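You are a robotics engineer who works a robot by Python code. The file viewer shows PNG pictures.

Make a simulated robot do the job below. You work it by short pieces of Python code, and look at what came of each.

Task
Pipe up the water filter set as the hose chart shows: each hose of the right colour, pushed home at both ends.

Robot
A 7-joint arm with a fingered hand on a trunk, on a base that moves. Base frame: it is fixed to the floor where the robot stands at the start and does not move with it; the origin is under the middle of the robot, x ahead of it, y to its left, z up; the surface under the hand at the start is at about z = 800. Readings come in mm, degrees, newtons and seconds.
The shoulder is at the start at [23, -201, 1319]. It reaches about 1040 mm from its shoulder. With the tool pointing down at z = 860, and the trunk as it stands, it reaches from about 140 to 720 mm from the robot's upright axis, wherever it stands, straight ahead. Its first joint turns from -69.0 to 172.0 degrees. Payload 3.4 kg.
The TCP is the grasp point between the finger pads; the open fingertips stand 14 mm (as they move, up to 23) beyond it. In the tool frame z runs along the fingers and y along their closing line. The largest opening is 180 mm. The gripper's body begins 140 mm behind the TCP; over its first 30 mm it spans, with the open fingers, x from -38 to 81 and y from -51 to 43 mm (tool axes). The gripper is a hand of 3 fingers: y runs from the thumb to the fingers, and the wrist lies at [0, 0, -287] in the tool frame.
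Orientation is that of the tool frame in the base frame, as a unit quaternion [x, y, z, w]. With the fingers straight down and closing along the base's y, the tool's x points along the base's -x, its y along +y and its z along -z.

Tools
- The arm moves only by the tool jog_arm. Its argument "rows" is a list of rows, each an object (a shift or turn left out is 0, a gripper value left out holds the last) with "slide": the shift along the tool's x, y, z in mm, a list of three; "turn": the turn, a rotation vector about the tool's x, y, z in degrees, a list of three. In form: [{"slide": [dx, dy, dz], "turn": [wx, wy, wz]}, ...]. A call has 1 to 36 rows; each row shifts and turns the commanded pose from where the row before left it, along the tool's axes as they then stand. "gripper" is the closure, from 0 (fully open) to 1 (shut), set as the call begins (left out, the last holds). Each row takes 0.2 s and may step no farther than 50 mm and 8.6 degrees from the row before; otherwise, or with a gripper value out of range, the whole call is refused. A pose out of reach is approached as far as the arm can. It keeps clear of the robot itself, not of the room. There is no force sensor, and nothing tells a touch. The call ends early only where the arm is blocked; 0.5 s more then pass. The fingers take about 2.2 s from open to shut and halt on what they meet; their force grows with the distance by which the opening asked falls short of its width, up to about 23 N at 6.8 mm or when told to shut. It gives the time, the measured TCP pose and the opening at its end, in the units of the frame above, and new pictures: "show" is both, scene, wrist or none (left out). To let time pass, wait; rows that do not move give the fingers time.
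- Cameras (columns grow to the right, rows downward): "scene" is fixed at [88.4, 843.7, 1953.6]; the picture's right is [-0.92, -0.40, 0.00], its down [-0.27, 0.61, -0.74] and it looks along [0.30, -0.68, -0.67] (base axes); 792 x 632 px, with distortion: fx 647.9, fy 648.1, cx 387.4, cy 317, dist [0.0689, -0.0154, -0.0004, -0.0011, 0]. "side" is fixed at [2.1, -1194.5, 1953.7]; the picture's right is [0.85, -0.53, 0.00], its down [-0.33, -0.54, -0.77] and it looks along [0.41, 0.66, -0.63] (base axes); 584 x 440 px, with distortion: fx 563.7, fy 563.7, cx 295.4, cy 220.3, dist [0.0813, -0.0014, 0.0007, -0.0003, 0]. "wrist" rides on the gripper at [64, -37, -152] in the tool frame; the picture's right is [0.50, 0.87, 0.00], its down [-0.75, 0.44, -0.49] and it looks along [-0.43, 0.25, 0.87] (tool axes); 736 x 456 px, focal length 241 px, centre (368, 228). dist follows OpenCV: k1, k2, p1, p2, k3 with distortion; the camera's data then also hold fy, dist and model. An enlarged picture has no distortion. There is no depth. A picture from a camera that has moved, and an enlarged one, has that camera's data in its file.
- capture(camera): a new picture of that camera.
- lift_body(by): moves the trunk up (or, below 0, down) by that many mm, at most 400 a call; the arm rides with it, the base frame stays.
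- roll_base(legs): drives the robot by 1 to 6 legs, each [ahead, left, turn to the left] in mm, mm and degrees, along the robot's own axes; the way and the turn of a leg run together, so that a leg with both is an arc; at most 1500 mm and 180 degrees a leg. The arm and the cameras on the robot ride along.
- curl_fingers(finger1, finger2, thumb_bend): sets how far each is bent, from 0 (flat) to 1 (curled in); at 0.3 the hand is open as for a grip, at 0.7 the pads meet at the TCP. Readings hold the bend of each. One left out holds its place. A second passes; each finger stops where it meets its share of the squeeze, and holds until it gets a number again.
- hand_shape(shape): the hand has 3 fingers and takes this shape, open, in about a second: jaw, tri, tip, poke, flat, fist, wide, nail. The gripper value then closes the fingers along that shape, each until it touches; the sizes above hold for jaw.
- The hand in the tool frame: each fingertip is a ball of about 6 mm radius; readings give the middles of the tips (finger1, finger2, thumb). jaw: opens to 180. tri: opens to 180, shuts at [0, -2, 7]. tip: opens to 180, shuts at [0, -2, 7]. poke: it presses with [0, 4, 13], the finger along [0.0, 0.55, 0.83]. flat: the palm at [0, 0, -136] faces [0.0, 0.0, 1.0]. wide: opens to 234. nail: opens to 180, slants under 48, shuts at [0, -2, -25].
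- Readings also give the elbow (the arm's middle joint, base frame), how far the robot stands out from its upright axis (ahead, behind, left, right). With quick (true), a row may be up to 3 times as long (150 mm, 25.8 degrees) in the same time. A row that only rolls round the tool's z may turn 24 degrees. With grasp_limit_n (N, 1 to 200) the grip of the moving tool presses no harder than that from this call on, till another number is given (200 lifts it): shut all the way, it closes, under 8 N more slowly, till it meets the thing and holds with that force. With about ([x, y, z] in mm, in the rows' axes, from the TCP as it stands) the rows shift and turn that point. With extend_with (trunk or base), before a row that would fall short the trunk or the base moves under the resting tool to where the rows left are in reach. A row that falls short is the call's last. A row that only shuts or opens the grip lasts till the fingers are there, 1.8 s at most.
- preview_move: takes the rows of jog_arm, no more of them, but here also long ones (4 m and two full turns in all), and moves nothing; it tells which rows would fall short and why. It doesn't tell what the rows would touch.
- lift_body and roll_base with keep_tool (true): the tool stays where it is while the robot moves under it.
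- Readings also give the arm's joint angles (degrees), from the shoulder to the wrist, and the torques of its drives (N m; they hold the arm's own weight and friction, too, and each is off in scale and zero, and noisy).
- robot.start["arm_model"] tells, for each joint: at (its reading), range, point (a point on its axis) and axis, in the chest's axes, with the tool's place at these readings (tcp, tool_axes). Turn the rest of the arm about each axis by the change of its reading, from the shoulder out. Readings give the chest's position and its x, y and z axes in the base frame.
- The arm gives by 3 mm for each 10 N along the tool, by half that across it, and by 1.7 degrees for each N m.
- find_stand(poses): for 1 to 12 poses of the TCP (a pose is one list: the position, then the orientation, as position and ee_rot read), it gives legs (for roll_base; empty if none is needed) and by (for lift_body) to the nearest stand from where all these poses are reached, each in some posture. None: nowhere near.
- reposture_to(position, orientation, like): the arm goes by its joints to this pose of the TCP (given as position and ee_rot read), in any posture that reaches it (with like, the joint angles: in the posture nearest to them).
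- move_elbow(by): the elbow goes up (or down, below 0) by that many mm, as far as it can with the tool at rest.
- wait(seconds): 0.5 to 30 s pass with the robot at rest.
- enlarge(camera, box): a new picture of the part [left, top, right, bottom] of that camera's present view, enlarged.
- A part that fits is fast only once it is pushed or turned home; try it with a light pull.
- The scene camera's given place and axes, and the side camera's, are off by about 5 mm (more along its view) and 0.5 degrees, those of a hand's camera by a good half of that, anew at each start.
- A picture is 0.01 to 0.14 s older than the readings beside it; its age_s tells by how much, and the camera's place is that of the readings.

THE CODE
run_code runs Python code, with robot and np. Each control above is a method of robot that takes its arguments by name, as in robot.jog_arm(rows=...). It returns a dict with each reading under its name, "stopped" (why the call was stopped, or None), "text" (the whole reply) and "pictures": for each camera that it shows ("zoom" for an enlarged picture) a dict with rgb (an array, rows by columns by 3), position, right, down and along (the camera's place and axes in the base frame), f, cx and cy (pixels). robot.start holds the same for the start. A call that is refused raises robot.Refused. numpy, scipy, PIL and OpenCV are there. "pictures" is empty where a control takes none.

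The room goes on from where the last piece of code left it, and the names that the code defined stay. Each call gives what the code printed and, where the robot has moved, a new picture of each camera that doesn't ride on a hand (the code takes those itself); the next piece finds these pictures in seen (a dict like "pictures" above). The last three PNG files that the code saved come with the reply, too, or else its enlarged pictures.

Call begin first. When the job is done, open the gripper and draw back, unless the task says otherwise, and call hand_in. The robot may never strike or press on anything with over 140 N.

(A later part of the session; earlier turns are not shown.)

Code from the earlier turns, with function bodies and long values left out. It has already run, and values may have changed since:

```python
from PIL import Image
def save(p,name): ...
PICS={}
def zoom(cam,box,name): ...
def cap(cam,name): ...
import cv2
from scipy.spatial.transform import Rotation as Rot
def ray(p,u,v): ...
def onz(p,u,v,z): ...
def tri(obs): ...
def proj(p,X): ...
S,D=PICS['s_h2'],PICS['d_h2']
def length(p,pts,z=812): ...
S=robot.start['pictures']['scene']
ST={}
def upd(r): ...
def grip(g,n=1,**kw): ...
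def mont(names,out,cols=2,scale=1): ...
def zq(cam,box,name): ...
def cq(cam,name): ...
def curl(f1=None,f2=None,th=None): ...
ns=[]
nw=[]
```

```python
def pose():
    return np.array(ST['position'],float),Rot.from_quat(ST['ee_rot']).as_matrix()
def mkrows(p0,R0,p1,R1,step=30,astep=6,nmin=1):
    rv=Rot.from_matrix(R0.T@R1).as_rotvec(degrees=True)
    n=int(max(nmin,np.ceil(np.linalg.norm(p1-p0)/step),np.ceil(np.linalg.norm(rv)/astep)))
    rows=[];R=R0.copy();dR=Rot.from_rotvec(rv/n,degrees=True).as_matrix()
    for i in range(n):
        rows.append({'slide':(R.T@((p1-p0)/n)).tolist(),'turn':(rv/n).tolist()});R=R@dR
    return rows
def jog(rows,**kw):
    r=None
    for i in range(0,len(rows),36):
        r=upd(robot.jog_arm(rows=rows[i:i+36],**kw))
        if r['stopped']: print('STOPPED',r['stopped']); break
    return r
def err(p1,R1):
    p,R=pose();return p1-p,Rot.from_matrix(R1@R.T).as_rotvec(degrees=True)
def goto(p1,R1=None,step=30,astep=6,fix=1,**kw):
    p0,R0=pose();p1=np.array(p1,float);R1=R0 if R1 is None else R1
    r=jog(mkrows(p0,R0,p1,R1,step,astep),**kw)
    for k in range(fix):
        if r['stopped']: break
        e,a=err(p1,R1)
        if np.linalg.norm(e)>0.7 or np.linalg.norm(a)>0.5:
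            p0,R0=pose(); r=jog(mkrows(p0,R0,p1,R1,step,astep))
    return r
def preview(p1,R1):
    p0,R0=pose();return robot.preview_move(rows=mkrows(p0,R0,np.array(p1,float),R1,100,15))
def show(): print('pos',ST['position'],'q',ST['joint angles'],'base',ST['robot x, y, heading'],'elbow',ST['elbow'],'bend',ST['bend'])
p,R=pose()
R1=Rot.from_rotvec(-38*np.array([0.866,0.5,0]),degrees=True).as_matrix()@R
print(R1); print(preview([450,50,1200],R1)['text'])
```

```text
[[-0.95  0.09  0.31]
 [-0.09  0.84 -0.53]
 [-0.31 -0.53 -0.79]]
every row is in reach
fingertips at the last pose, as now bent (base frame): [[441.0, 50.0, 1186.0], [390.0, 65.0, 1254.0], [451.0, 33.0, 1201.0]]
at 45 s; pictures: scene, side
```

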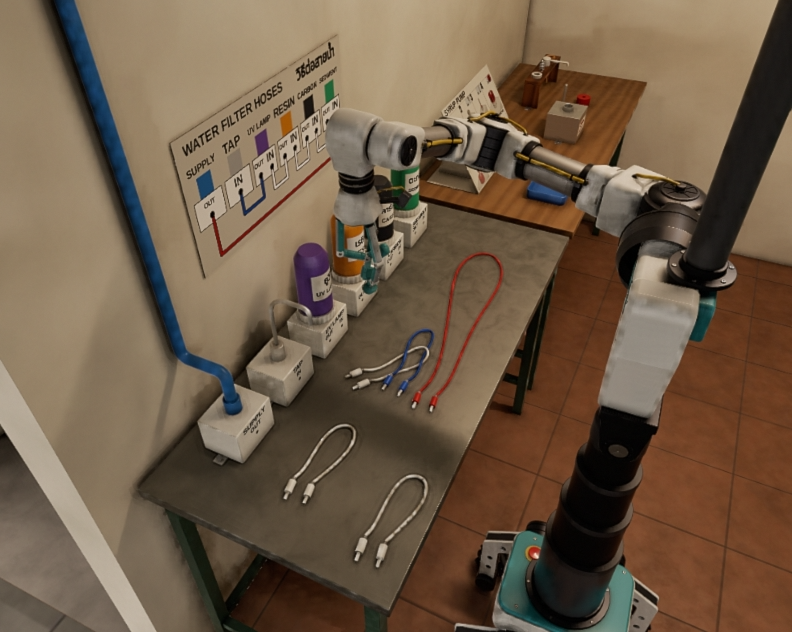

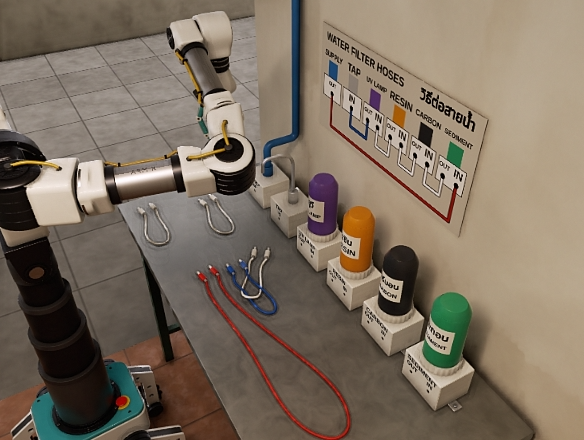

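```python
R1=Rot.from_rotvec(38*np.array([0.866,0.5,0]),degrees=True).as_matrix()@R
pv=preview([420,200,1230],R1);print(pv['text'])
if 'every row' in pv['text']:
    goto([420,200,1230],R1); show()
    def zat(cam,X,half,name):
        p0=robot.start['pictures'][cam] if cam!='wrist' else wristcam()
        u,v=proj(p0,X);H,W=robot.start['pictures'][cam]['rgb'].shape[:2];hh=half*H/W
        u=min(max(u,half),W-half);v=min(max(v,hh),H-hh)
        return zq(cam,[float(u-half),float(v-hh),float(u+half),float(v+hh)],name)
    r=curl(0.4,0.66,0.4);r=upd(robot.wait(seconds=1));print(r['bend'],r['fingertips'])
    p,R=pose()
    def mark(name,pts,out,cols=None):
        P=PICS[name];im=P['rgb'].copy()
        for k,X in enumerate(pts):
            u,v=proj(P,X);cv2.drawMarker(im,(int(round(u)),int(round(v))),(255,0,0) if cols is None else cols[k],cv2.MARKER_CROSS,10,1)
        Image.fromarray(im).save(out)
    zat('scene',p+R@[0,0,-40],66,'t1');mark('t1',[p,p+R@r['fingertips'][1],p+R@[0,0,-10],p+R@[0,0,-20]],'t1.png')
    r=upd(robot.hand_shape(shape='nail'));r=grip(0.88);print(r['bend'],r['fingertips'])
    zat('scene',p+R@[0,0,-40],66,'t2');mark('t2',[p,p+R@r['fingertips'][1],p+R@[0,0,-10],p+R@[0,0,-20]],'t2.png')
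    zq('wrist',[300,170,436,270],'t3');save(PICS['t3'],'t3.png')
```

```text
every row is in reach
fingertips at the last pose, as now bent (base frame): [[406.0, 208.0, 1231.0], [403.0, 140.0, 1284.0], [416.0, 191.0, 1214.0]]
pos [420.4, 199.3, 1230.2] q [90.0, 15.9, -63.9, 103.5, 114.3, -81.8, 2.1] base [-0.6, 3.3, 0.2] elbow [400.9, -280.6, 1322.5] bend [0.66, 1.0, 0.66]
[0.4, 0.74, 0.4] [[64.2, 37.0, 7.5], [0.4, -0.4, -6.9], [-0.3, -73.7, 7.1]]
[0.71, 0.71, 0.48] [[15.6, 7.9, -24.9], [-14.0, 8.5, -25.0], [0.5, -17.1, -25.5]]
at 55 s; pictures: scene, side, t1.png, t2.png, t3.png
```

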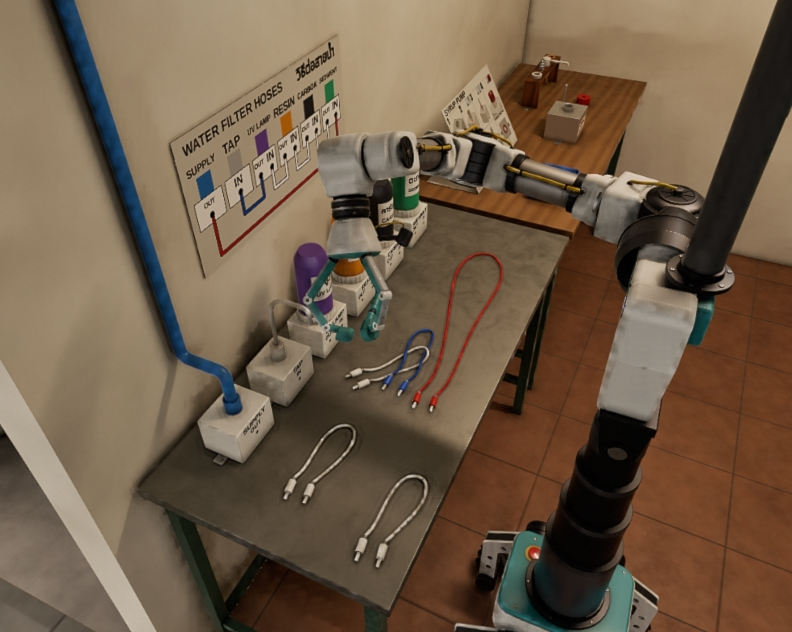

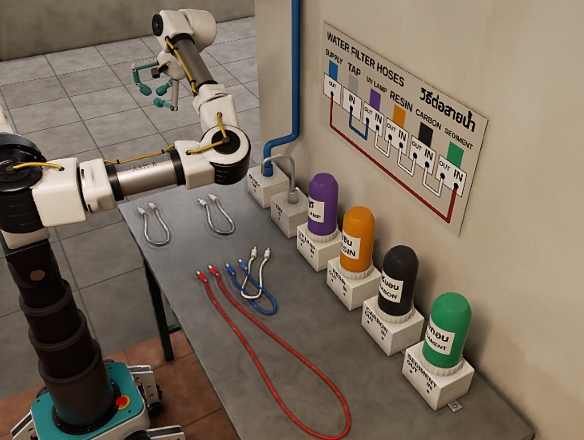

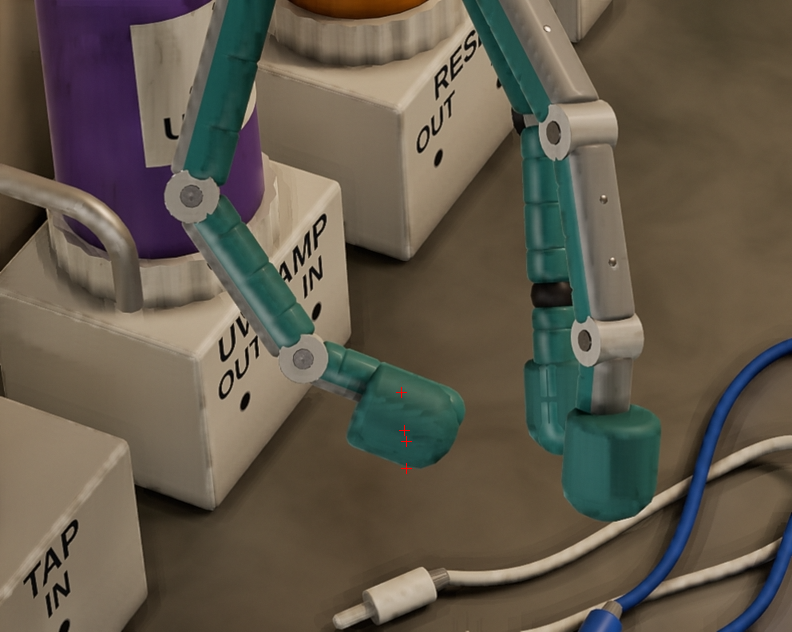

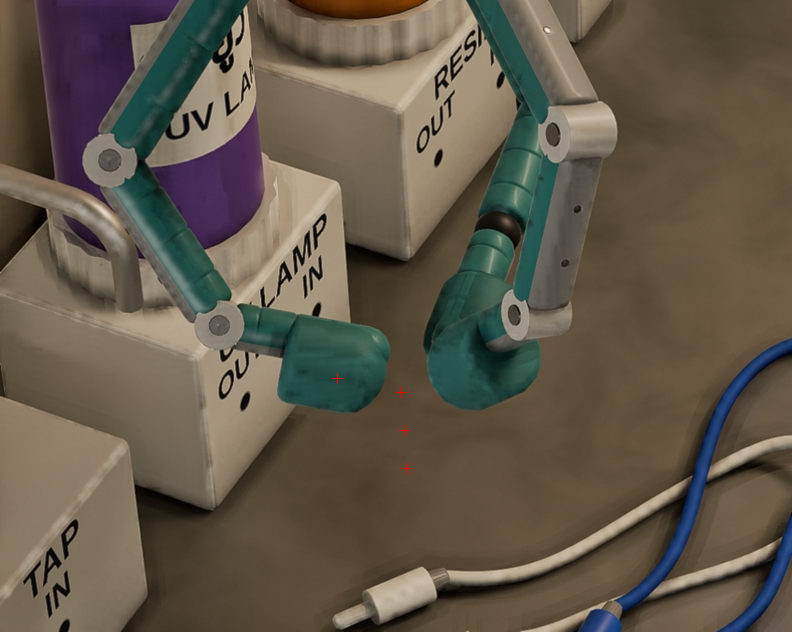

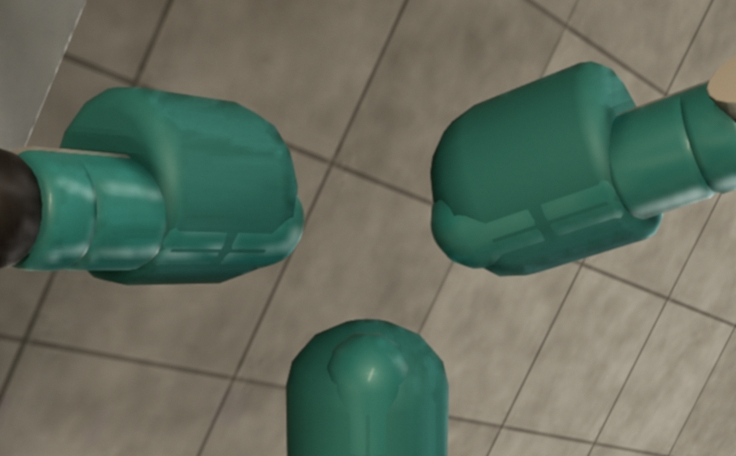

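```python
Z=np.array([0,0,1.])
FT=np.array([np.cos(np.radians(30)),0.5,0]);STl=np.array([-0.5,np.cos(np.radians(30)),0])
def avec(psi): return np.array([np.cos(np.radians(psi)),np.sin(np.radians(psi)),0])
def RH(psi,th=20,roll=0):
    a=avec(psi);t=np.radians(th)
    zw=a*np.sin(t)-Z*np.cos(t);fw=a*np.cos(t)+Z*np.sin(t);sw=np.cross(a,Z)
    R=np.column_stack([fw,sw,zw])@np.column_stack([FT,STl,Z]).T
    return Rot.from_rotvec(a*roll,degrees=True).as_matrix()@R
AM=robot.start['arm_model']
def fk(q,chest=None,full=False):
    cp,ca=(np.array(ST['chest position']),np.array(ST['chest axes']).T) if chest is None else chest
    R=np.eye(3);t=np.zeros(3);pts=[]
    for i in range(7):
        ax=np.array(AM['axis'][i]);pt=np.array(AM['point'][i]);pts.append(cp+ca@(R@pt+t))
        Ri=Rot.from_rotvec(ax/np.linalg.norm(ax)*(q[i]-AM['at'][i]),degrees=True).as_matrix()
        t=t+R@(pt-Ri@pt);R=R@Ri
    out=cp+ca@(R@np.array(AM['tcp'])+t),ca@R@np.array(AM['tool_axes']).T
    return (*out,np.array(pts)) if full else out
print(fk(ST['joint angles'])[0],pose()[0])
from scipy.optimize import least_squares
RNG=np.array(AM['range'])
def ik(p,R,q0,chest=None,w=0.02):
    mid=RNG.mean(1);half=(RNG[:,1]-RNG[:,0])/2
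    def f(q):
        pp,RR=fk(q,chest);return np.r_[pp-p,5*Rot.from_matrix(RR@R.T).as_rotvec(degrees=True),w*(q-q0)*0.2,3*((q-mid)/half)**5]
    s=least_squares(f,np.clip(q0,RNG[:,0]+1,RNG[:,1]-1),bounds=(RNG[:,0],RNG[:,1]));return s.x,np.linalg.norm(s.fun[:6])
q0=np.array(robot.start['joint angles']);ch=(np.array(ST['chest position']),np.array(ST['chest axes']).T)
for dz in [0,-150]:
  for n,P,psi,by in [('w3',(566,232,825),94,0),('w5',(379,292,825),94,0),('b1',(500,-108,825),88,0),('sup',(672,160,850),-2.6,0),('tap',(665,-10,850),-2.6,0),('res',(645,-380,850),-2.6,0),('sed',(630,-718,850),-2.6,0),('sed',(630,-718,850),-2.6,-400),('hi',(560,230,1280),94,0)]:
    c=(ch[0]+[0,by,dz],ch[1]);qq=q0.copy();qq[6]+=-60 if psi>45 else -120
    sols=[ik(np.array(P,float),RH(psi),np.r_[q0[:6],j7],c) for j7 in(-100,100)]
    q,e=min(sols,key=lambda s:s[1]);print(dz,n,by,q.round(0),round(e,1),fk(q,c,True)[2][3].round(0))
```

```text
[ 413.95  202.59 1231.56] [ 420.4  199.5 1230.2]
0 w3 0 [ 66.   0. -88.  71.  74. -66.  36.] 0.0 [ 373. -170. 1153.]
0 w5 0 [ 59.   0. -94.  98.  56. -71.  65.] 0.0 [ 348. -171. 1107.]
0 b1 0 [ 56.  49. -80. 112.  73. -65.  32.] 0.0 [ 252. -473. 1162.]
0 sup 0 [ 64.  -5. -84.  64.  43. -79. 134.] 0.0 [ 362. -134. 1142.]
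0 tap 0 [ 56.  18. -75.  88.  39. -84. 128.] 0.0 [ 336. -290. 1106.]
0 res 0 [ 52.  58. -69.  96.  55. -65. 104.] 0.0 [ 210. -510. 1176.]
0 sed 0 [ 61.  54. -61.  35.  84. -60.  38.] 0.0 [ 246. -496. 1203.]
0 sed -400 [ 49.  55. -68. 103.  49. -70. 111.] 0.0 [ 216. -897. 1158.]
0 hi 0 [113.   0. -83.  70. 117. -85.  40.] 0.0 [ 375. -170. 1464.]
-150 w3 0 [ 82.   4. -88.  82.  87. -71.  43.] 0.0 [ 404. -193. 1107.]
-150 w5 0 [ 81.   1. -93. 108.  75. -71.  75.] 0.0 [ 401. -174. 1095.]
-150 b1 0 [ 78.  54. -84. 121.  89. -71.  38.] 0.0 [ 268. -495. 1110.]
-150 sup 0 [ 83.  -1. -90.  76.  63. -85. 141.] 0.0 [ 403. -161. 1112.]
-150 tap 0 [ 82.  23. -89.  98.  63. -85. 139.] 0.0 [ 384. -325. 1110.]
-150 res 0 [ 78.  64. -82. 105.  69. -73. 106.] 0.0 [ 214. -534. 1122.]
-150 sed 0 [ 78.  65. -74.  53.  87. -70.  49.] 0.0 [ 208. -538. 1128.]
-150 sed -400 [ 78.  61. -84. 111.  67. -76. 115.] 0.0 [ 230. -924. 1121.]
-150 hi 0 [ 126.  -14.  -78.   33.  122. -103.   27.] 0.2 [ 315.  -76. 1380.]
at 55 s; pictures: none, as the robot has not moved
```

```python
r=upd(robot.hand_shape(shape='jaw'))
def curlto(f1=None,f2=None,th=None,n=4,tol=0.012):
    for k in range(n):
        r=curl(f1,f2,th)
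        if all(v is None or abs(v-b)<tol for v,b in zip((f1,f2,th),r['bend'])): break
    return r
r=curlto(1.0,0.3,0.3);r=curlto(None,0.55,0.55);print(r['bend'],r['fingertips'])
goto([450,200,1150],RH(90),fix=0);show()
goto([480,160,1050],RH(-2.6),fix=0);show()
def wristcam():
    p,R=pose()
    return dict(position=p+R@WP,right=R@WR[:,0],down=R@WR[:,1],along=R@WR[:,2],f=241.4,cx=368.,cy=228.)
w0=robot.start['pictures']['wrist'];R0=Rot.from_quat(robot.start['ee_rot']).as_matrix()
WP=R0.T@(w0['position']-np.array(robot.start['position']));WR=R0.T@np.column_stack([w0['right'],w0['down'],w0['along']]);print(WP,WR)
goto([590,160,900],RH(-2.6));show()
cap('wrist','w0')
```

```text
[1.0, 0.55, 0.55] [[-37.8, -21.3, -70.1], [-34.9, 20.1, 6.7], [-0.1, -40.4, 8.2]]
pos [448.4, 201.1, 1150.7] q [97.7, 13.2, -81.5, 110.7, 97.0, -77.0, 68.6] base [-0.6, 3.3, 0.2] elbow [401.3, -258.0, 1372.4] bend [1.0, 0.55, 0.55]
pos [482.0, 160.8, 1048.2] q [95.1, 4.6, -95.3, 114.4, 73.6, -91.6, 172.8] base [-0.6, 3.3, 0.2] elbow [409.4, -200.2, 1337.3] bend [1.0, 0.55, 0.55]
[  64.    -34.49 -152.44] [[ 0.5  -0.75 -0.43]
 [ 0.87  0.44  0.24]
 [ 0.   -0.49  0.87]]
pos [589.7, 160.1, 899.0] q [82.4, 1.9, -106.4, 91.1, 60.4, -76.3, 159.7] base [-0.6, 3.3, 0.2] elbow [403.3, -184.6, 1255.7] bend [1.0, 0.55, 0.55]
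at 73 s; pictures: scene, side, w0.png
```

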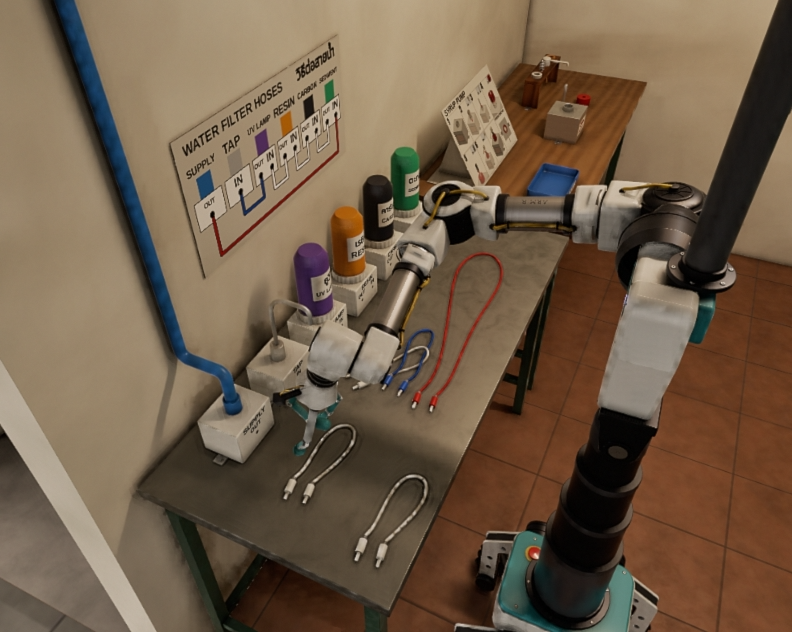

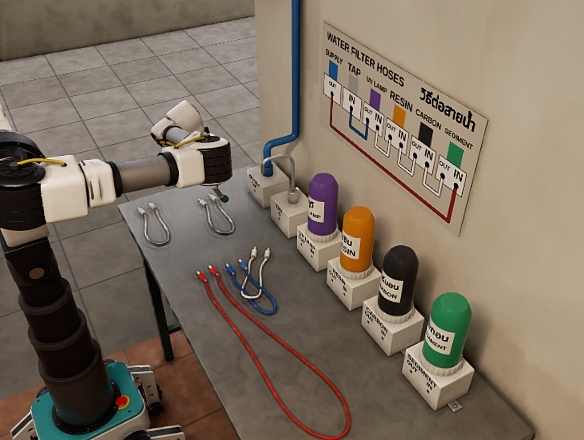

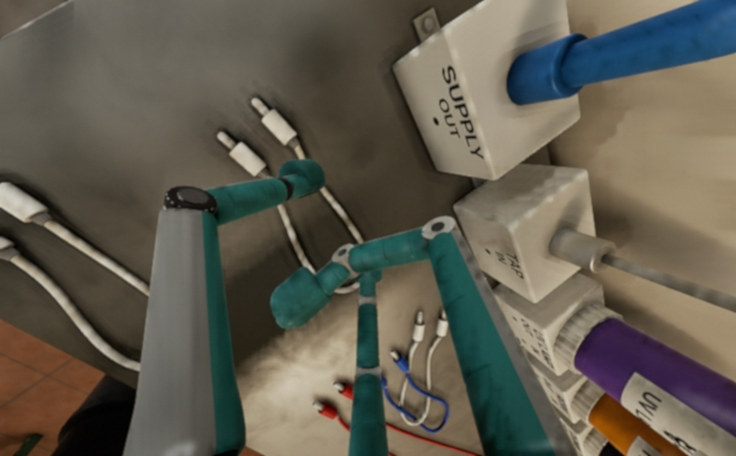

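```python
PORT={'sup':[689,160,847],'tap':[681,-10,847],'uvo':[672.5,-150,847],'uvi':[670,-210,847],'ro':[664,-320,847],'ri':[662,-380,847],'co':[657,-489,847],'ci':[654.6,-549,847],'so':[649.6,-658,847],'si':[647,-718,847]}
PORT={k:np.array(v,float) for k,v in PORT.items()}
p=zat('wrist',PORT['sup'],62,'h0');print({a:b for a,b in p.items() if a!='rgb'},p['rgb'].shape)
pp,RR=pose();print(RR.T@(p['position']-pp),RR.T@np.column_stack([p['right'],p['down'],p['along']]))
mark('h0',[PORT['sup']],'h0.png')
p=zat('wrist',[566,232,814],62,'h1');mark('h1',[[564.86,258.45,813],[568.7,210.69,815]],'h1.png')
S=robot.start['pictures']['scene'];D=robot.start['pictures']['side']
print(tri([(S,308,317),(D,266,164)]), tri([(S,277,343),(D,293,190)]))
```

```text
{'position': array([ 574.8,  224.2, 1057.3]), 'right': array([ 0.79, -0.54,  0.3 ]), 'down': array([-0.61, -0.73,  0.31]), 'along': array([ 0.05, -0.43, -0.9 ]), 'f': 1433.1, 'cx': -32.6, 'cy': 800.2, 'age_s': 0.028} (456, 736, 3)
[  64.43  -36.01 -154.73] [[ 0.5  -0.75 -0.43]
 [ 0.87  0.43  0.25]
 [ 0.   -0.49  0.87]]
(array([ 638.59,   -6.45, 1057.06]), array([2.68, 2.68])) (array([728.1 , -12.79, 938.05]), array([1.28, 1.28]))
at 73 s; pictures: h0.png, h1.png
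```

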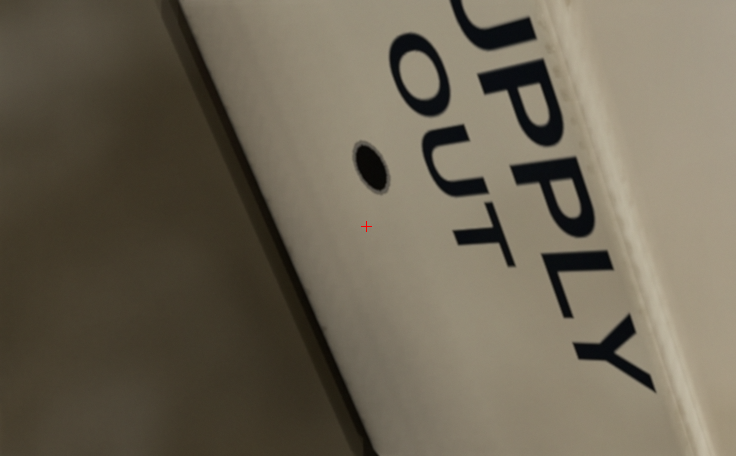

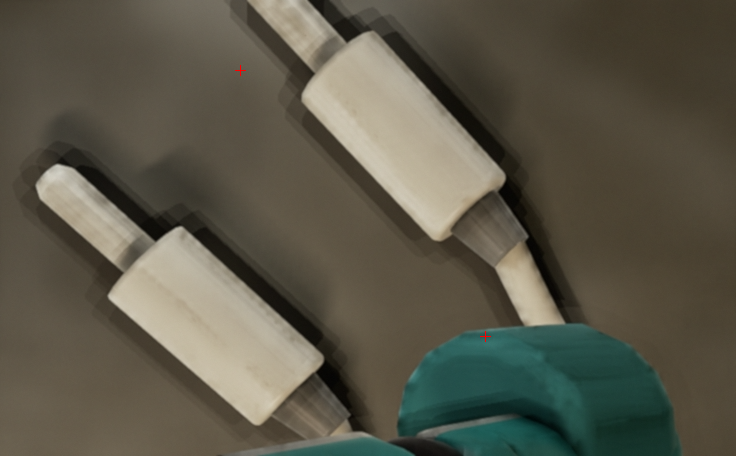

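```python
from scipy import ndimage as ndi
def settle(s=0.5): return upd(robot.wait(seconds=s))
def findhole(p,X,rad=120):
    g=cv2.cvtColor(p['rgb'],cv2.COLOR_RGB2GRAY).astype(float);u0,v0=proj(p,X)
    m=g<45;lab,n=ndi.label(m);best=None
    for i in range(1,n+1):
        mm=(lab==i);A=mm.sum()
        if A<25 or A>12000: continue
        ys,xs=np.nonzero(mm);c=np.array([xs.mean(),ys.mean()]);d=np.hypot(c[0]-u0,c[1]-v0)
        if d>rad or xs.min()==0 or ys.min()==0 or xs.max()==g.shape[1]-1 or ys.max()==g.shape[0]-1: continue
        ev=np.linalg.eigvalsh(np.cov(np.c_[xs,ys].T));fill=A/(4*np.pi*np.sqrt(max(ev[0]*ev[1],1e-9)))
        maj=4*np.sqrt(ev[1])*((X-p['position'])@p['along'])/p['f']
        if fill<0.95 or not 4.5<maj<10: continue
        ring=ndi.binary_dilation(mm,iterations=9)&~ndi.binary_dilation(mm,iterations=6)
        if np.percentile(g[ring],10)<55: continue
        if best is None or d<best[0]: best=(d,c,maj,np.sqrt(ev[0]/ev[1]))
    return best
OBS=[];VIEWS=[]
def survey(names):
    r=settle();pp,RR=pose();wc=wristcam();out=[]
    for n in names:
        X=PORT[n];u,v=proj(wc,X)
        if not(15<u<721 and 15<v<441) or (X-wc['position'])@wc['along']<50: continue
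        p=zat('wrist',X,62,'tmp');b=findhole(p,X)
        if b is None: continue
        o=dict(n=n,x=(b[1][0]-p['cx'])/p['f'],y=(b[1][1]-p['cy'])/p['f'],p=pp,R=RR,cp=p['position'],cR=np.column_stack([p['right'],p['down'],p['along']]),view=len(VIEWS),dia=b[2],base=ST['robot x, y, heading'])
        OBS.append(o);out.append((n,round(b[0]),round(b[2],1)))
    if out: print(len(VIEWS),pp,(RR.T@(p['position']-pp)),out)
    VIEWS.append((pp,RR,dict(ST)))
survey(['sup','tap'])
for P,psi,th,ro in [((600,130,890),10,40,0),((610,150,880),30,35,0),((580,90,900),15,50,0),((600,100,940),20,30,-20),((600,60,890),0,40,15),((600,0,890),0,45,0),((590,-40,900),20,40,0)]:
    pv=preview(P,RH(psi,th,ro))
    if 'every row' not in pv['text']: print(P,pv['text']);continue
    goto(P,RH(psi,th,ro),fix=0);survey(['sup','tap','uvo','uvi'])
show();cap('wrist','w0')
```

```text
0 [589.9 160.  898.8] [  64.34  -36.06 -154.77] [('sup', 59, np.float64(7.5)), ('tap', 51, np.float64(7.6))]
1 [599.2 128.7 889.6] [  65.95  -35.45 -152.03] [('sup', 42, np.float64(7.5))]
2 [609.5 151.1 881.5] [  64.38  -35.39 -153.43] [('sup', 33, np.float64(7.2)), ('tap', 50, np.float64(7.9))]
3 [580.9  90.7 899.5] [  64.5   -35.78 -153.12] [('sup', 22, np.float64(7.9)), ('uvo', 52, np.float64(7.9)), ('uvi', 54, np.float64(8.2))]
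4 [601.1  99.4 939.5] [  63.8   -36.9  -153.89] [('sup', 47, np.float64(8.5)), ('tap', 42, np.float64(7.1)), ('uvo', 40, np.float64(7.1)), ('uvi', 37, np.float64(7.1))]
5 [599.2  59.2 890.9] [  64.67  -37.11 -153.59] [('sup', 25, np.float64(8.4)), ('tap', 46, np.float64(6.9)), ('uvo', 63, np.float64(8.5)), ('uvi', 67, np.float64(9.0))]
6 [601.1   0.5 890.8] [  63.98  -37.24 -152.87] [('tap', 52, np.float64(7.2))]
7 [589.8 -39.9 899.8] [  62.83  -37.52 -152.23] [('tap', 33, np.float64(7.4)), ('uvo', 52, np.float64(7.3)), ('uvi', 56, np.float64(7.6))]
pos [589.8, -39.9, 899.8] q [55.3, 42.0, -89.7, 119.9, 18.2, -66.0, 130.0] base [-0.6, 3.4, 0.2] elbow [272.6, -435.7, 1139.7] bend [1.0, 0.55, 0.55]
at 87 s; pictures: scene, side, w0.png
```

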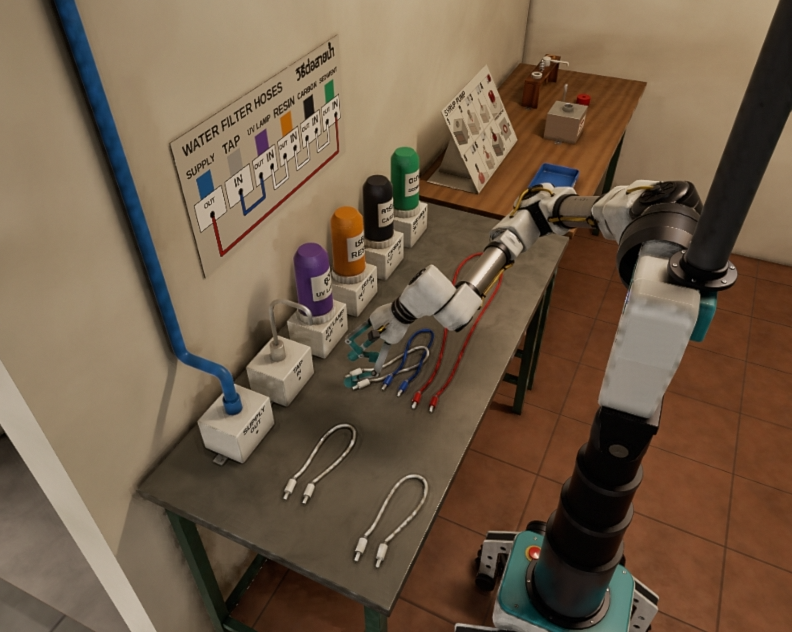

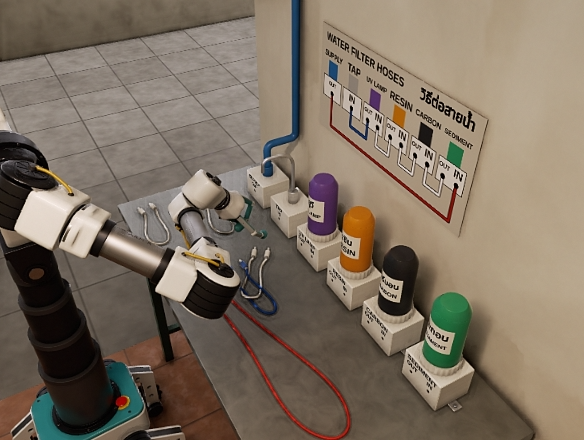

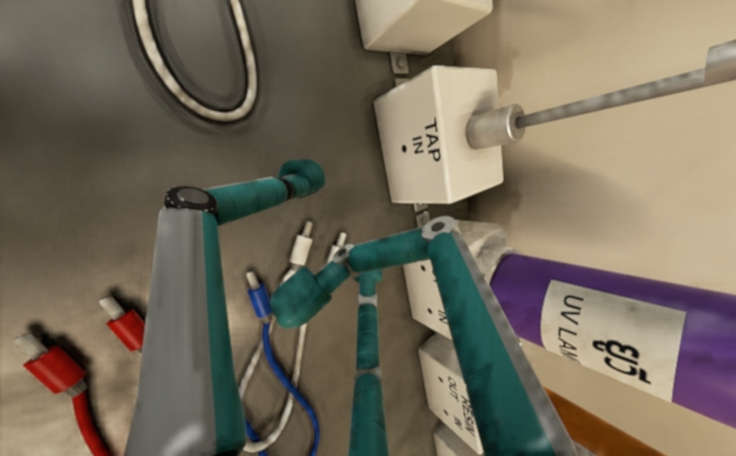

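```python
ALL=list(PORT)
for P,psi,th,ro in [((590,-120,890),-3,35,0),((590,-220,880),-20,35,0),((580,-300,900),-3,40,-15),((580,-380,885),-15,30,10),((570,-460,890),-10,45,0),((575,-560,885),-25,35,0),((570,-630,890),-10,35,-10),((570,-720,890),-20,40,0)]:
    pv=preview(P,RH(psi,th,ro))
    if 'every row' not in pv['text']: print(P,pv['text']);continue
    goto(P,RH(psi,th,ro),fix=0);survey(ALL)
show()
def bundle(mode,obs=None):
    obs=OBS if obs is None else obs
    names=sorted({o['n'] for o in obs})
    def res(x):
        dR=Rot.from_rotvec(x[3:6],degrees=True).as_matrix();out=[]
        for o in obs:
            if mode=='cam': R=o['cR']@dR;c=o['cp']+o['cR']@x[:3]
            else: R=o['R']@WR@dR;c=o['p']+o['R']@(WP+WR@x[:3])
            X=x[6+3*names.index(o['n']):][:3];d=R.T@(X-c)
            out+= [d[0]-o['x']*d[2],d[1]-o['y']*d[2]]
        return np.r_[out,x[:3]*0.1,x[3:6]*0.5]
    s=least_squares(res,np.r_[np.zeros(6),np.concatenate([PORT[n] for n in names])],loss='soft_l1')
    print(mode,'rms',np.sqrt((s.fun[:-6]**2).mean()),'mount',s.x[:6])
    return s,{n:s.x[6+3*i:9+3*i] for i,n in enumerate(names)}
for m in['cam','tcp']:
    s,P=bundle(m)
    for n in ALL: 
        if n in P: print(n,P[n],sum(o['n']==n for o in OBS))
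    print(s.fun[:-6].round(1))
```

```text
8 [ 588.4 -121.6  888.4] [  65.25  -36.78 -152.86] [('uvo', 59, np.float64(7.1)), ('uvi', 58, np.float64(7.2))]
9 [ 590.9 -218.7  880.2] [  64.06  -36.14 -151.92] [('uvo', 75, np.float64(8.6)), ('uvi', 72, np.float64(7.3)), ('ro', 70, np.float64(7.2)), ('ri', 64, np.float64(7.5)), ('co', 56, np.float64(8.1)), ('ci', 53, np.float64(8.1)), ('so', 46, np.float64(7.3)), ('si', 46, np.float64(7.8))]
10 [ 582.  -298.9  900.4] [  61.26  -36.27 -153.09] [('uvi', 69, np.float64(9.6)), ('ro', 65, np.float64(7.3)), ('ri', 58, np.float64(7.1)), ('co', 97, np.float64(6.4)), ('ci', 45, np.float64(7.1)), ('so', 38, np.float64(7.2)), ('si', 36, np.float64(7.0))]
11 [ 578.2 -380.4  884.8] [  63.29  -36.61 -153.64] [('ro', 63, np.float64(8.1)), ('ri', 63, np.float64(7.3)), ('co', 62, np.float64(7.3)), ('ci', 62, np.float64(7.9)), ('so', 60, np.float64(8.8)), ('si', 60, np.float64(9.5))]
12 [ 570.6 -460.2  890.3] [  64.7   -38.53 -153.59] [('ri', 72, np.float64(8.9)), ('co', 64, np.float64(7.1)), ('ci', 61, np.float64(7.2))]
13 [ 575.8 -560.1  886.2] [  63.37  -37.8  -154.05] [('co', 102, np.float64(8.9)), ('ci', 88, np.float64(7.5)), ('so', 68, np.float64(7.2)), ('si', 62, np.float64(7.4))]
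14 [ 569.5 -630.8  889.3] [  65.2   -37.9  -151.99] [('ci', 98, np.float64(9.3)), ('so', 75, np.float64(7.2)), ('si', 68, np.float64(7.1))]
15 [ 569.  -721.   890.5] [  65.1   -38.24 -153.04] [('so', 74, np.float64(8.4)), ('si', 69, np.float64(7.4))]
pos [569.0, -721.0, 890.5] q [43.6, 85.2, -76.5, 87.7, 47.7, -23.7, 114.7] base [-0.6, 3.3, 0.2] elbow [71.5, -582.3, 1277.8] bend [1.0, 0.55, 0.55]
cam rms 4.134376005466507 mount [-1.16  1.66  2.15  0.41  0.31 -0.13]
sup [696.87 164.98 840.08] 6
tap [688.93  -4.7  840.33] 6
uvo [ 683.39 -145.55  838.99] 6
uvi [ 680.69 -205.45  839.06] 7
ro [ 674.48 -314.64  840.07] 3
ri [ 671.54 -373.58  840.84] 4
co [ 666.57 -482.7   841.8 ] 5
ci [ 665.46 -543.49  839.79] 6
so [ 660.   -652.91  840.94] 6
si [ 658.57 -714.04  839.09] 6
[ -0.    0.1   0.2   0.1  -0.6   0.3  -0.3  -0.6  -0.5  -0.5   0.4  -0.5  -0.2   0.1  -0.2   0.1   0.4   0.2   0.2   0.2  -0.2  -0.   -0.2  -0.1
   0.4   0.2  -0.   -0.   -0.4   0.   -0.4   0.   -0.1   0.5   0.4  -0.3   0.3   0.6   0.3   0.7  -0.   -0.   -0.1  -0.1   0.2  -0.6   0.1  -0.6
  -0.1   0.5   0.1   0.6   1.1   1.5   0.2   0.3 -16.4 -19.   -0.1   0.4   0.2  -0.   -0.2  -0.2   0.1  -0.4  -9.2 -33.8   0.4  -0.5   1.2   1.
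   0.6  -0.    0.4  -0.3  -0.1  -0.9   0.5  -0.6   0.3  -1.    1.1   0.    0.2  -0.8  -0.    0.6   0.5   0.2   0.2   0.1  -0.6   0.3  -0.2   0.5
  -0.3   0.6  -0.9   0.1  -0.9   0.3  -0.2   0.6  -0.3   0.7  -0.1  -0.8   0.3  -0.2]
tcp rms 4.1610027830634895 mount [-2.05 -1.61 -0.73 -0.22  0.22 -0.26]
sup [697.77 166.21 837.72] 6
tap [689.39  -4.13 840.2 ] 6
uvo [ 682.   -143.69  841.21] 6
uvi [ 678.82 -202.5   842.44] 7
ro [ 675.7  -312.96  840.17] 3
ri [ 673.27 -373.12  839.9 ] 4
co [ 667.81 -482.62  841.42] 5
ci [ 666.25 -543.41  839.77] 6
so [ 660.49 -652.89  841.1 ] 6
si [ 658.81 -713.94  839.6 ] 6
[  0.1   0.6   1.    1.5   0.4  -1.3   0.2  -0.2   0.2  -1.    0.    0.6   0.6   0.3   1.    0.3  -0.1  -0.2   0.7   0.1   0.2   0.3   0.4   0.3
  -0.4   0.3  -0.5  -0.6  -1.    0.   -0.7   0.2  -0.4   0.6  -0.6   0.2  -1.3  -0.1  -1.1  -0.5   0.9  -1.2   1.1  -1.3   0.2   0.3  -0.   -0.2
  -0.   -0.3  -0.   -0.2   1.1   0.8   0.3  -0.1 -16.4 -19.3   0.2   0.4  -0.7   0.6  -0.7   1.1  -0.7   0.8 -10.1 -33.5  -0.4  -0.1   0.2   0.7
  -0.3  -0.7   0.2  -0.7   0.3  -0.5   0.6  -0.    0.3  -0.3   0.7   0.9  -0.1   0.2   0.1  -0.1   0.4  -0.3   0.1  -0.1  -0.7   0.5  -0.2   0.7
  -0.1   0.9  -0.3   0.5   0.   -0.2   0.3  -0.2   0.2  -0.2  -0.   -0.8   0.5  -0.3]
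at 103 s; pictures: scene, side, 209_zoom.png, 213_zoom.png, 214_zoom.png
```

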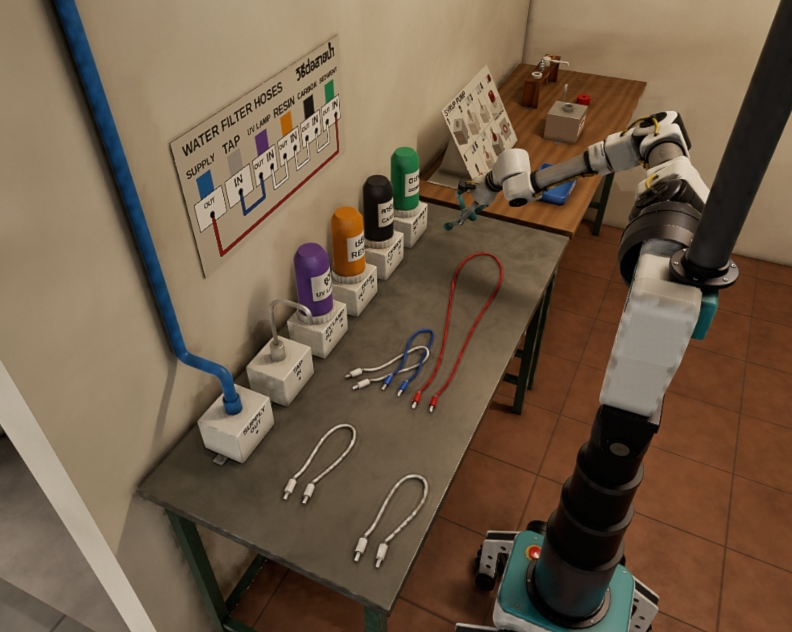

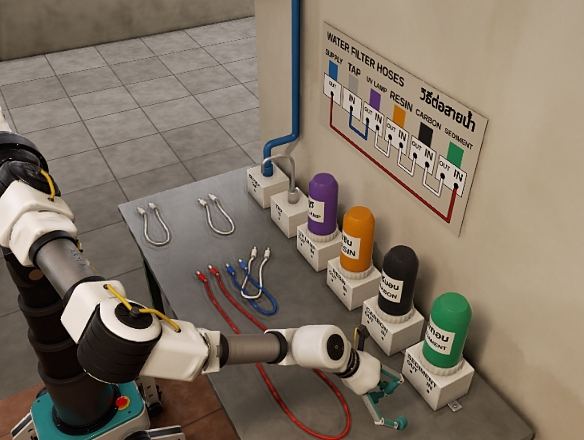

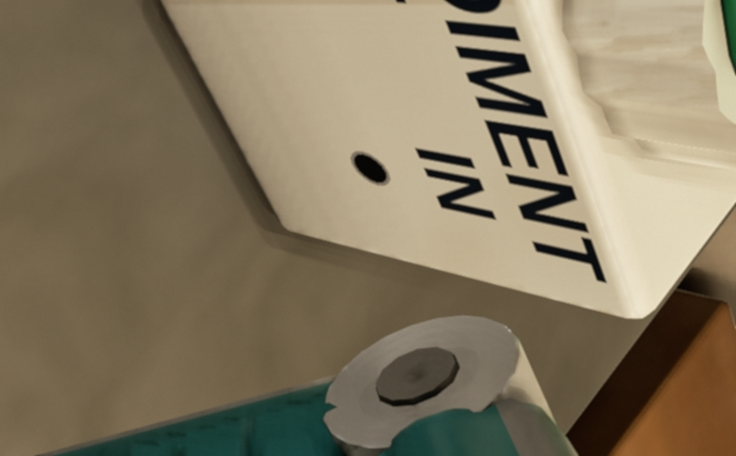

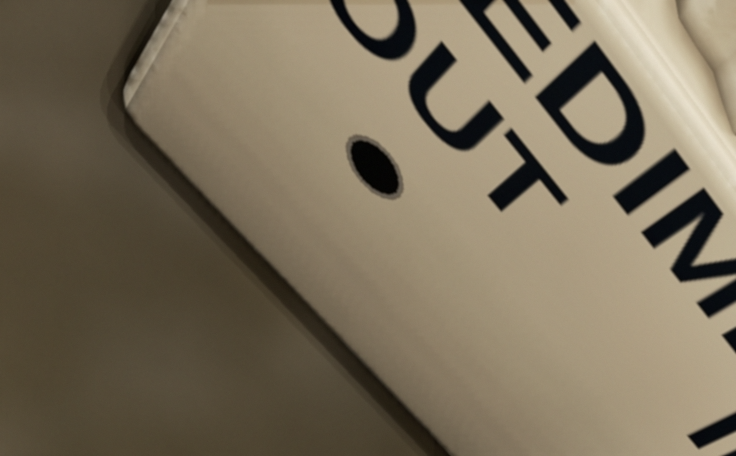

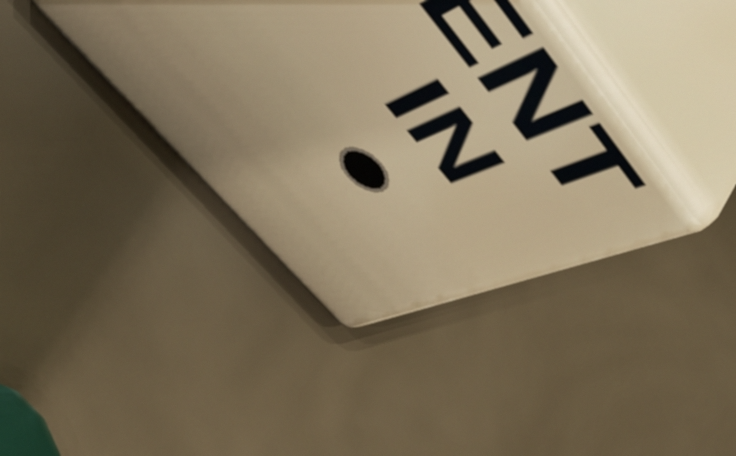

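```python
s,P=bundle('cam');rr=np.abs(s.fun[:-6].reshape(-1,2)).max(1);OBS=[o for o,e in zip(OBS,rr) if e<5]
views=sorted({o['view'] for o in OBS})
def portmodel(x):
    a=avec(x[3]);rt=np.cross(a,Z);o=x[:3];pit,h=x[4],x[5]
    ss=[0,pit]+[k*pit+sg*h for k in range(2,6) for sg in(-1,1)]
    return {n:o+rt*t for n,t in zip(ALL,ss)}
def bundle2(sp=0.5,sr=0.15):
    V={o['view']:o for o in OBS};nv=len(views)
    def res(x):
        PP=portmodel(x[:6]);m1=x[6:12];m2=x[12:18];out=[];cams={}
        for i,v in enumerate(views):
            o=V[v];d=x[18+6*i:24+6*i]
            R=o['cR']@Rot.from_rotvec(m1[3:],degrees=True).as_matrix();c=o['cp']+o['cR']@m1[:3]
            R=R@Rot.from_rotvec(d[3:],degrees=True).as_matrix();c=c+d[:3];cams[v]=(c,R)
            out+=list(d[:3]/sp)+list(d[3:]/sr)
            Rm=WR@Rot.from_rotvec(m2[3:],degrees=True).as_matrix();Rt=R@Rm.T;pt=c-Rt@(WP+m2[:3])
            out+=list((pt-o['p'])/sp)+list(Rot.from_matrix(o['R'].T@Rt).as_rotvec(degrees=True)/sr)
        for o in OBS:
            c,R=cams[o['view']];d=R.T@(PP[o['n']]-c);out+=[(d[0]/d[2]-o['x'])*1433/0.7,(d[1]/d[2]-o['y'])*1433/0.7]
        return np.r_[out,m1[:3]/3,m1[3:]/0.4]
    s=least_squares(res,np.r_[697,165,840,-2.5,169.6,30,np.zeros(12+6*nv)],loss='soft_l1')
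    F=s.fun[:12*nv].reshape(nv,4,3)
    print(s.x[:18]);print('cam pos,rot; tcp pos,rot rms',np.sqrt((F**2).mean((0,2)))*[sp,sr,sp,sr],'px',0.7*np.sqrt((s.fun[12*nv:-6]**2).mean()))
    print('sd',np.sqrt(np.diag(np.linalg.inv(s.jac.T@s.jac)))[:18])
    return s
s=bundle2()
```

```text
cam rms 4.134376005466507 mount [-1.16  1.66  2.15  0.41  0.31 -0.13]
[696.42 165.37 839.75  -2.5  169.95  30.    -1.46   0.51   2.14   0.23   0.32  -0.13  -1.87  -2.94   0.78   0.05   0.51  -0.04]
cam pos,rot; tcp pos,rot rms [0.49 0.05 0.6  0.07] px 0.127115964157618
sd [0.78 0.66 0.82 0.04 0.13 0.03 0.71 0.68 0.77 0.08 0.09 0.07 0.69 0.68 0.82 0.08 0.1  0.07]
at 103 s; pictures: none, as the robot has not moved
```

```python
xs=s.x.copy();xs[2]=840;PORT=portmodel(np.r_[xs[:3],-2.5,170,30]);PSI=-2.5;NF=avec(PSI);RT=np.cross(NF,Z)
M1=xs[6:12].copy();WP=WP+xs[12:15];WR=WR@Rot.from_rotvec(xs[15:18],degrees=True).as_matrix();print(WP,WR)
CORR={}
def fixpic(cam,p):
    p=dict(p);R=np.column_stack([p['right'],p['down'],p['along']]);c=np.array(p['position'],float)
    if cam=='wrist':
        c=c+R@M1[:3];R=R@Rot.from_rotvec(M1[3:],degrees=True).as_matrix();w=wristcam()
        c=(c+w['position'])/2;R2=np.column_stack([w['right'],w['down'],w['along']]);R=Rot.from_matrix([R,R2]).mean().as_matrix()
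        p['tp']=c-R@WR.T@WP;p['tR']=R@WR.T
    elif cam in CORR:
        c=c+CORR[cam][:3];R=R@Rot.from_rotvec(CORR[cam][3:],degrees=True).as_matrix()
    p.update(position=c,right=R[:,0],down=R[:,1],along=R[:,2],cam=cam);return p
def zq(cam,box,name):
    p=fixpic(cam,robot.enlarge(camera=cam,box=box)['pictures']['zoom']);PICS[name]=p;return p
def cq(cam,name):
    p=fixpic(cam,robot.capture(camera=cam)['pictures'][cam]);PICS[name]=p;return p
def cap(cam,name):
    p=cq(cam,name);save(p,name+'.png');return p
def zat(cam,X,half,name):
    p0=fixpic(cam,robot.start['pictures'][cam]) if cam!='wrist' else wristcam()
    u,v=proj(p0,X);H,W=robot.start['pictures'][cam]['rgb'].shape[:2];hh=half*H/W
    u=min(max(u,half),W-half);v=min(max(v,hh),H-hh)
    return zq(cam,[float(u-half),float(v-hh),float(u+half),float(v+hh)],name)
def zs(cam,X,half,name):
    p=zat(cam,X,half,name);save(p,name+'.png');return p
goto([540,-400,960],RH(0,25),fix=0);goto([540,-50,960],RH(45,20),fix=0);goto([572,215,900],RH(94,20),fix=0);settle();show()
zs('wrist',[556,238,808],62,'p1')
goto([560,200,880],RH(120,40),fix=0);settle();zs('wrist',[556,238,808],62,'p2')
goto([600,240,880],RH(80,5),fix=0);settle();zs('wrist',[556,238,808],62,'p3');show()
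```

```text
[  62.13  -37.43 -151.66] [[ 0.5  -0.75 -0.42]
 [ 0.86  0.44  0.25]
 [-0.   -0.49  0.87]]
pos [572.1, 215.4, 900.1] q [71.0, 4.3, -85.2, 79.4, 77.2, -70.5, 39.0] base [-0.6, 3.3, 0.2] elbow [387.0, -199.3, 1196.8] bend [1.0, 0.55, 0.55]
pos [599.7, 240.8, 878.9] q [75.0, -13.9, -91.5, 54.1, 77.3, -78.1, 48.9] base [-0.6, 3.3, 0.2] elbow [376.3, -76.7, 1221.8] bend [1.0, 0.55, 0.55]
at 118 s; pictures: scene, side, p1.png, p2.png, p3.png
```

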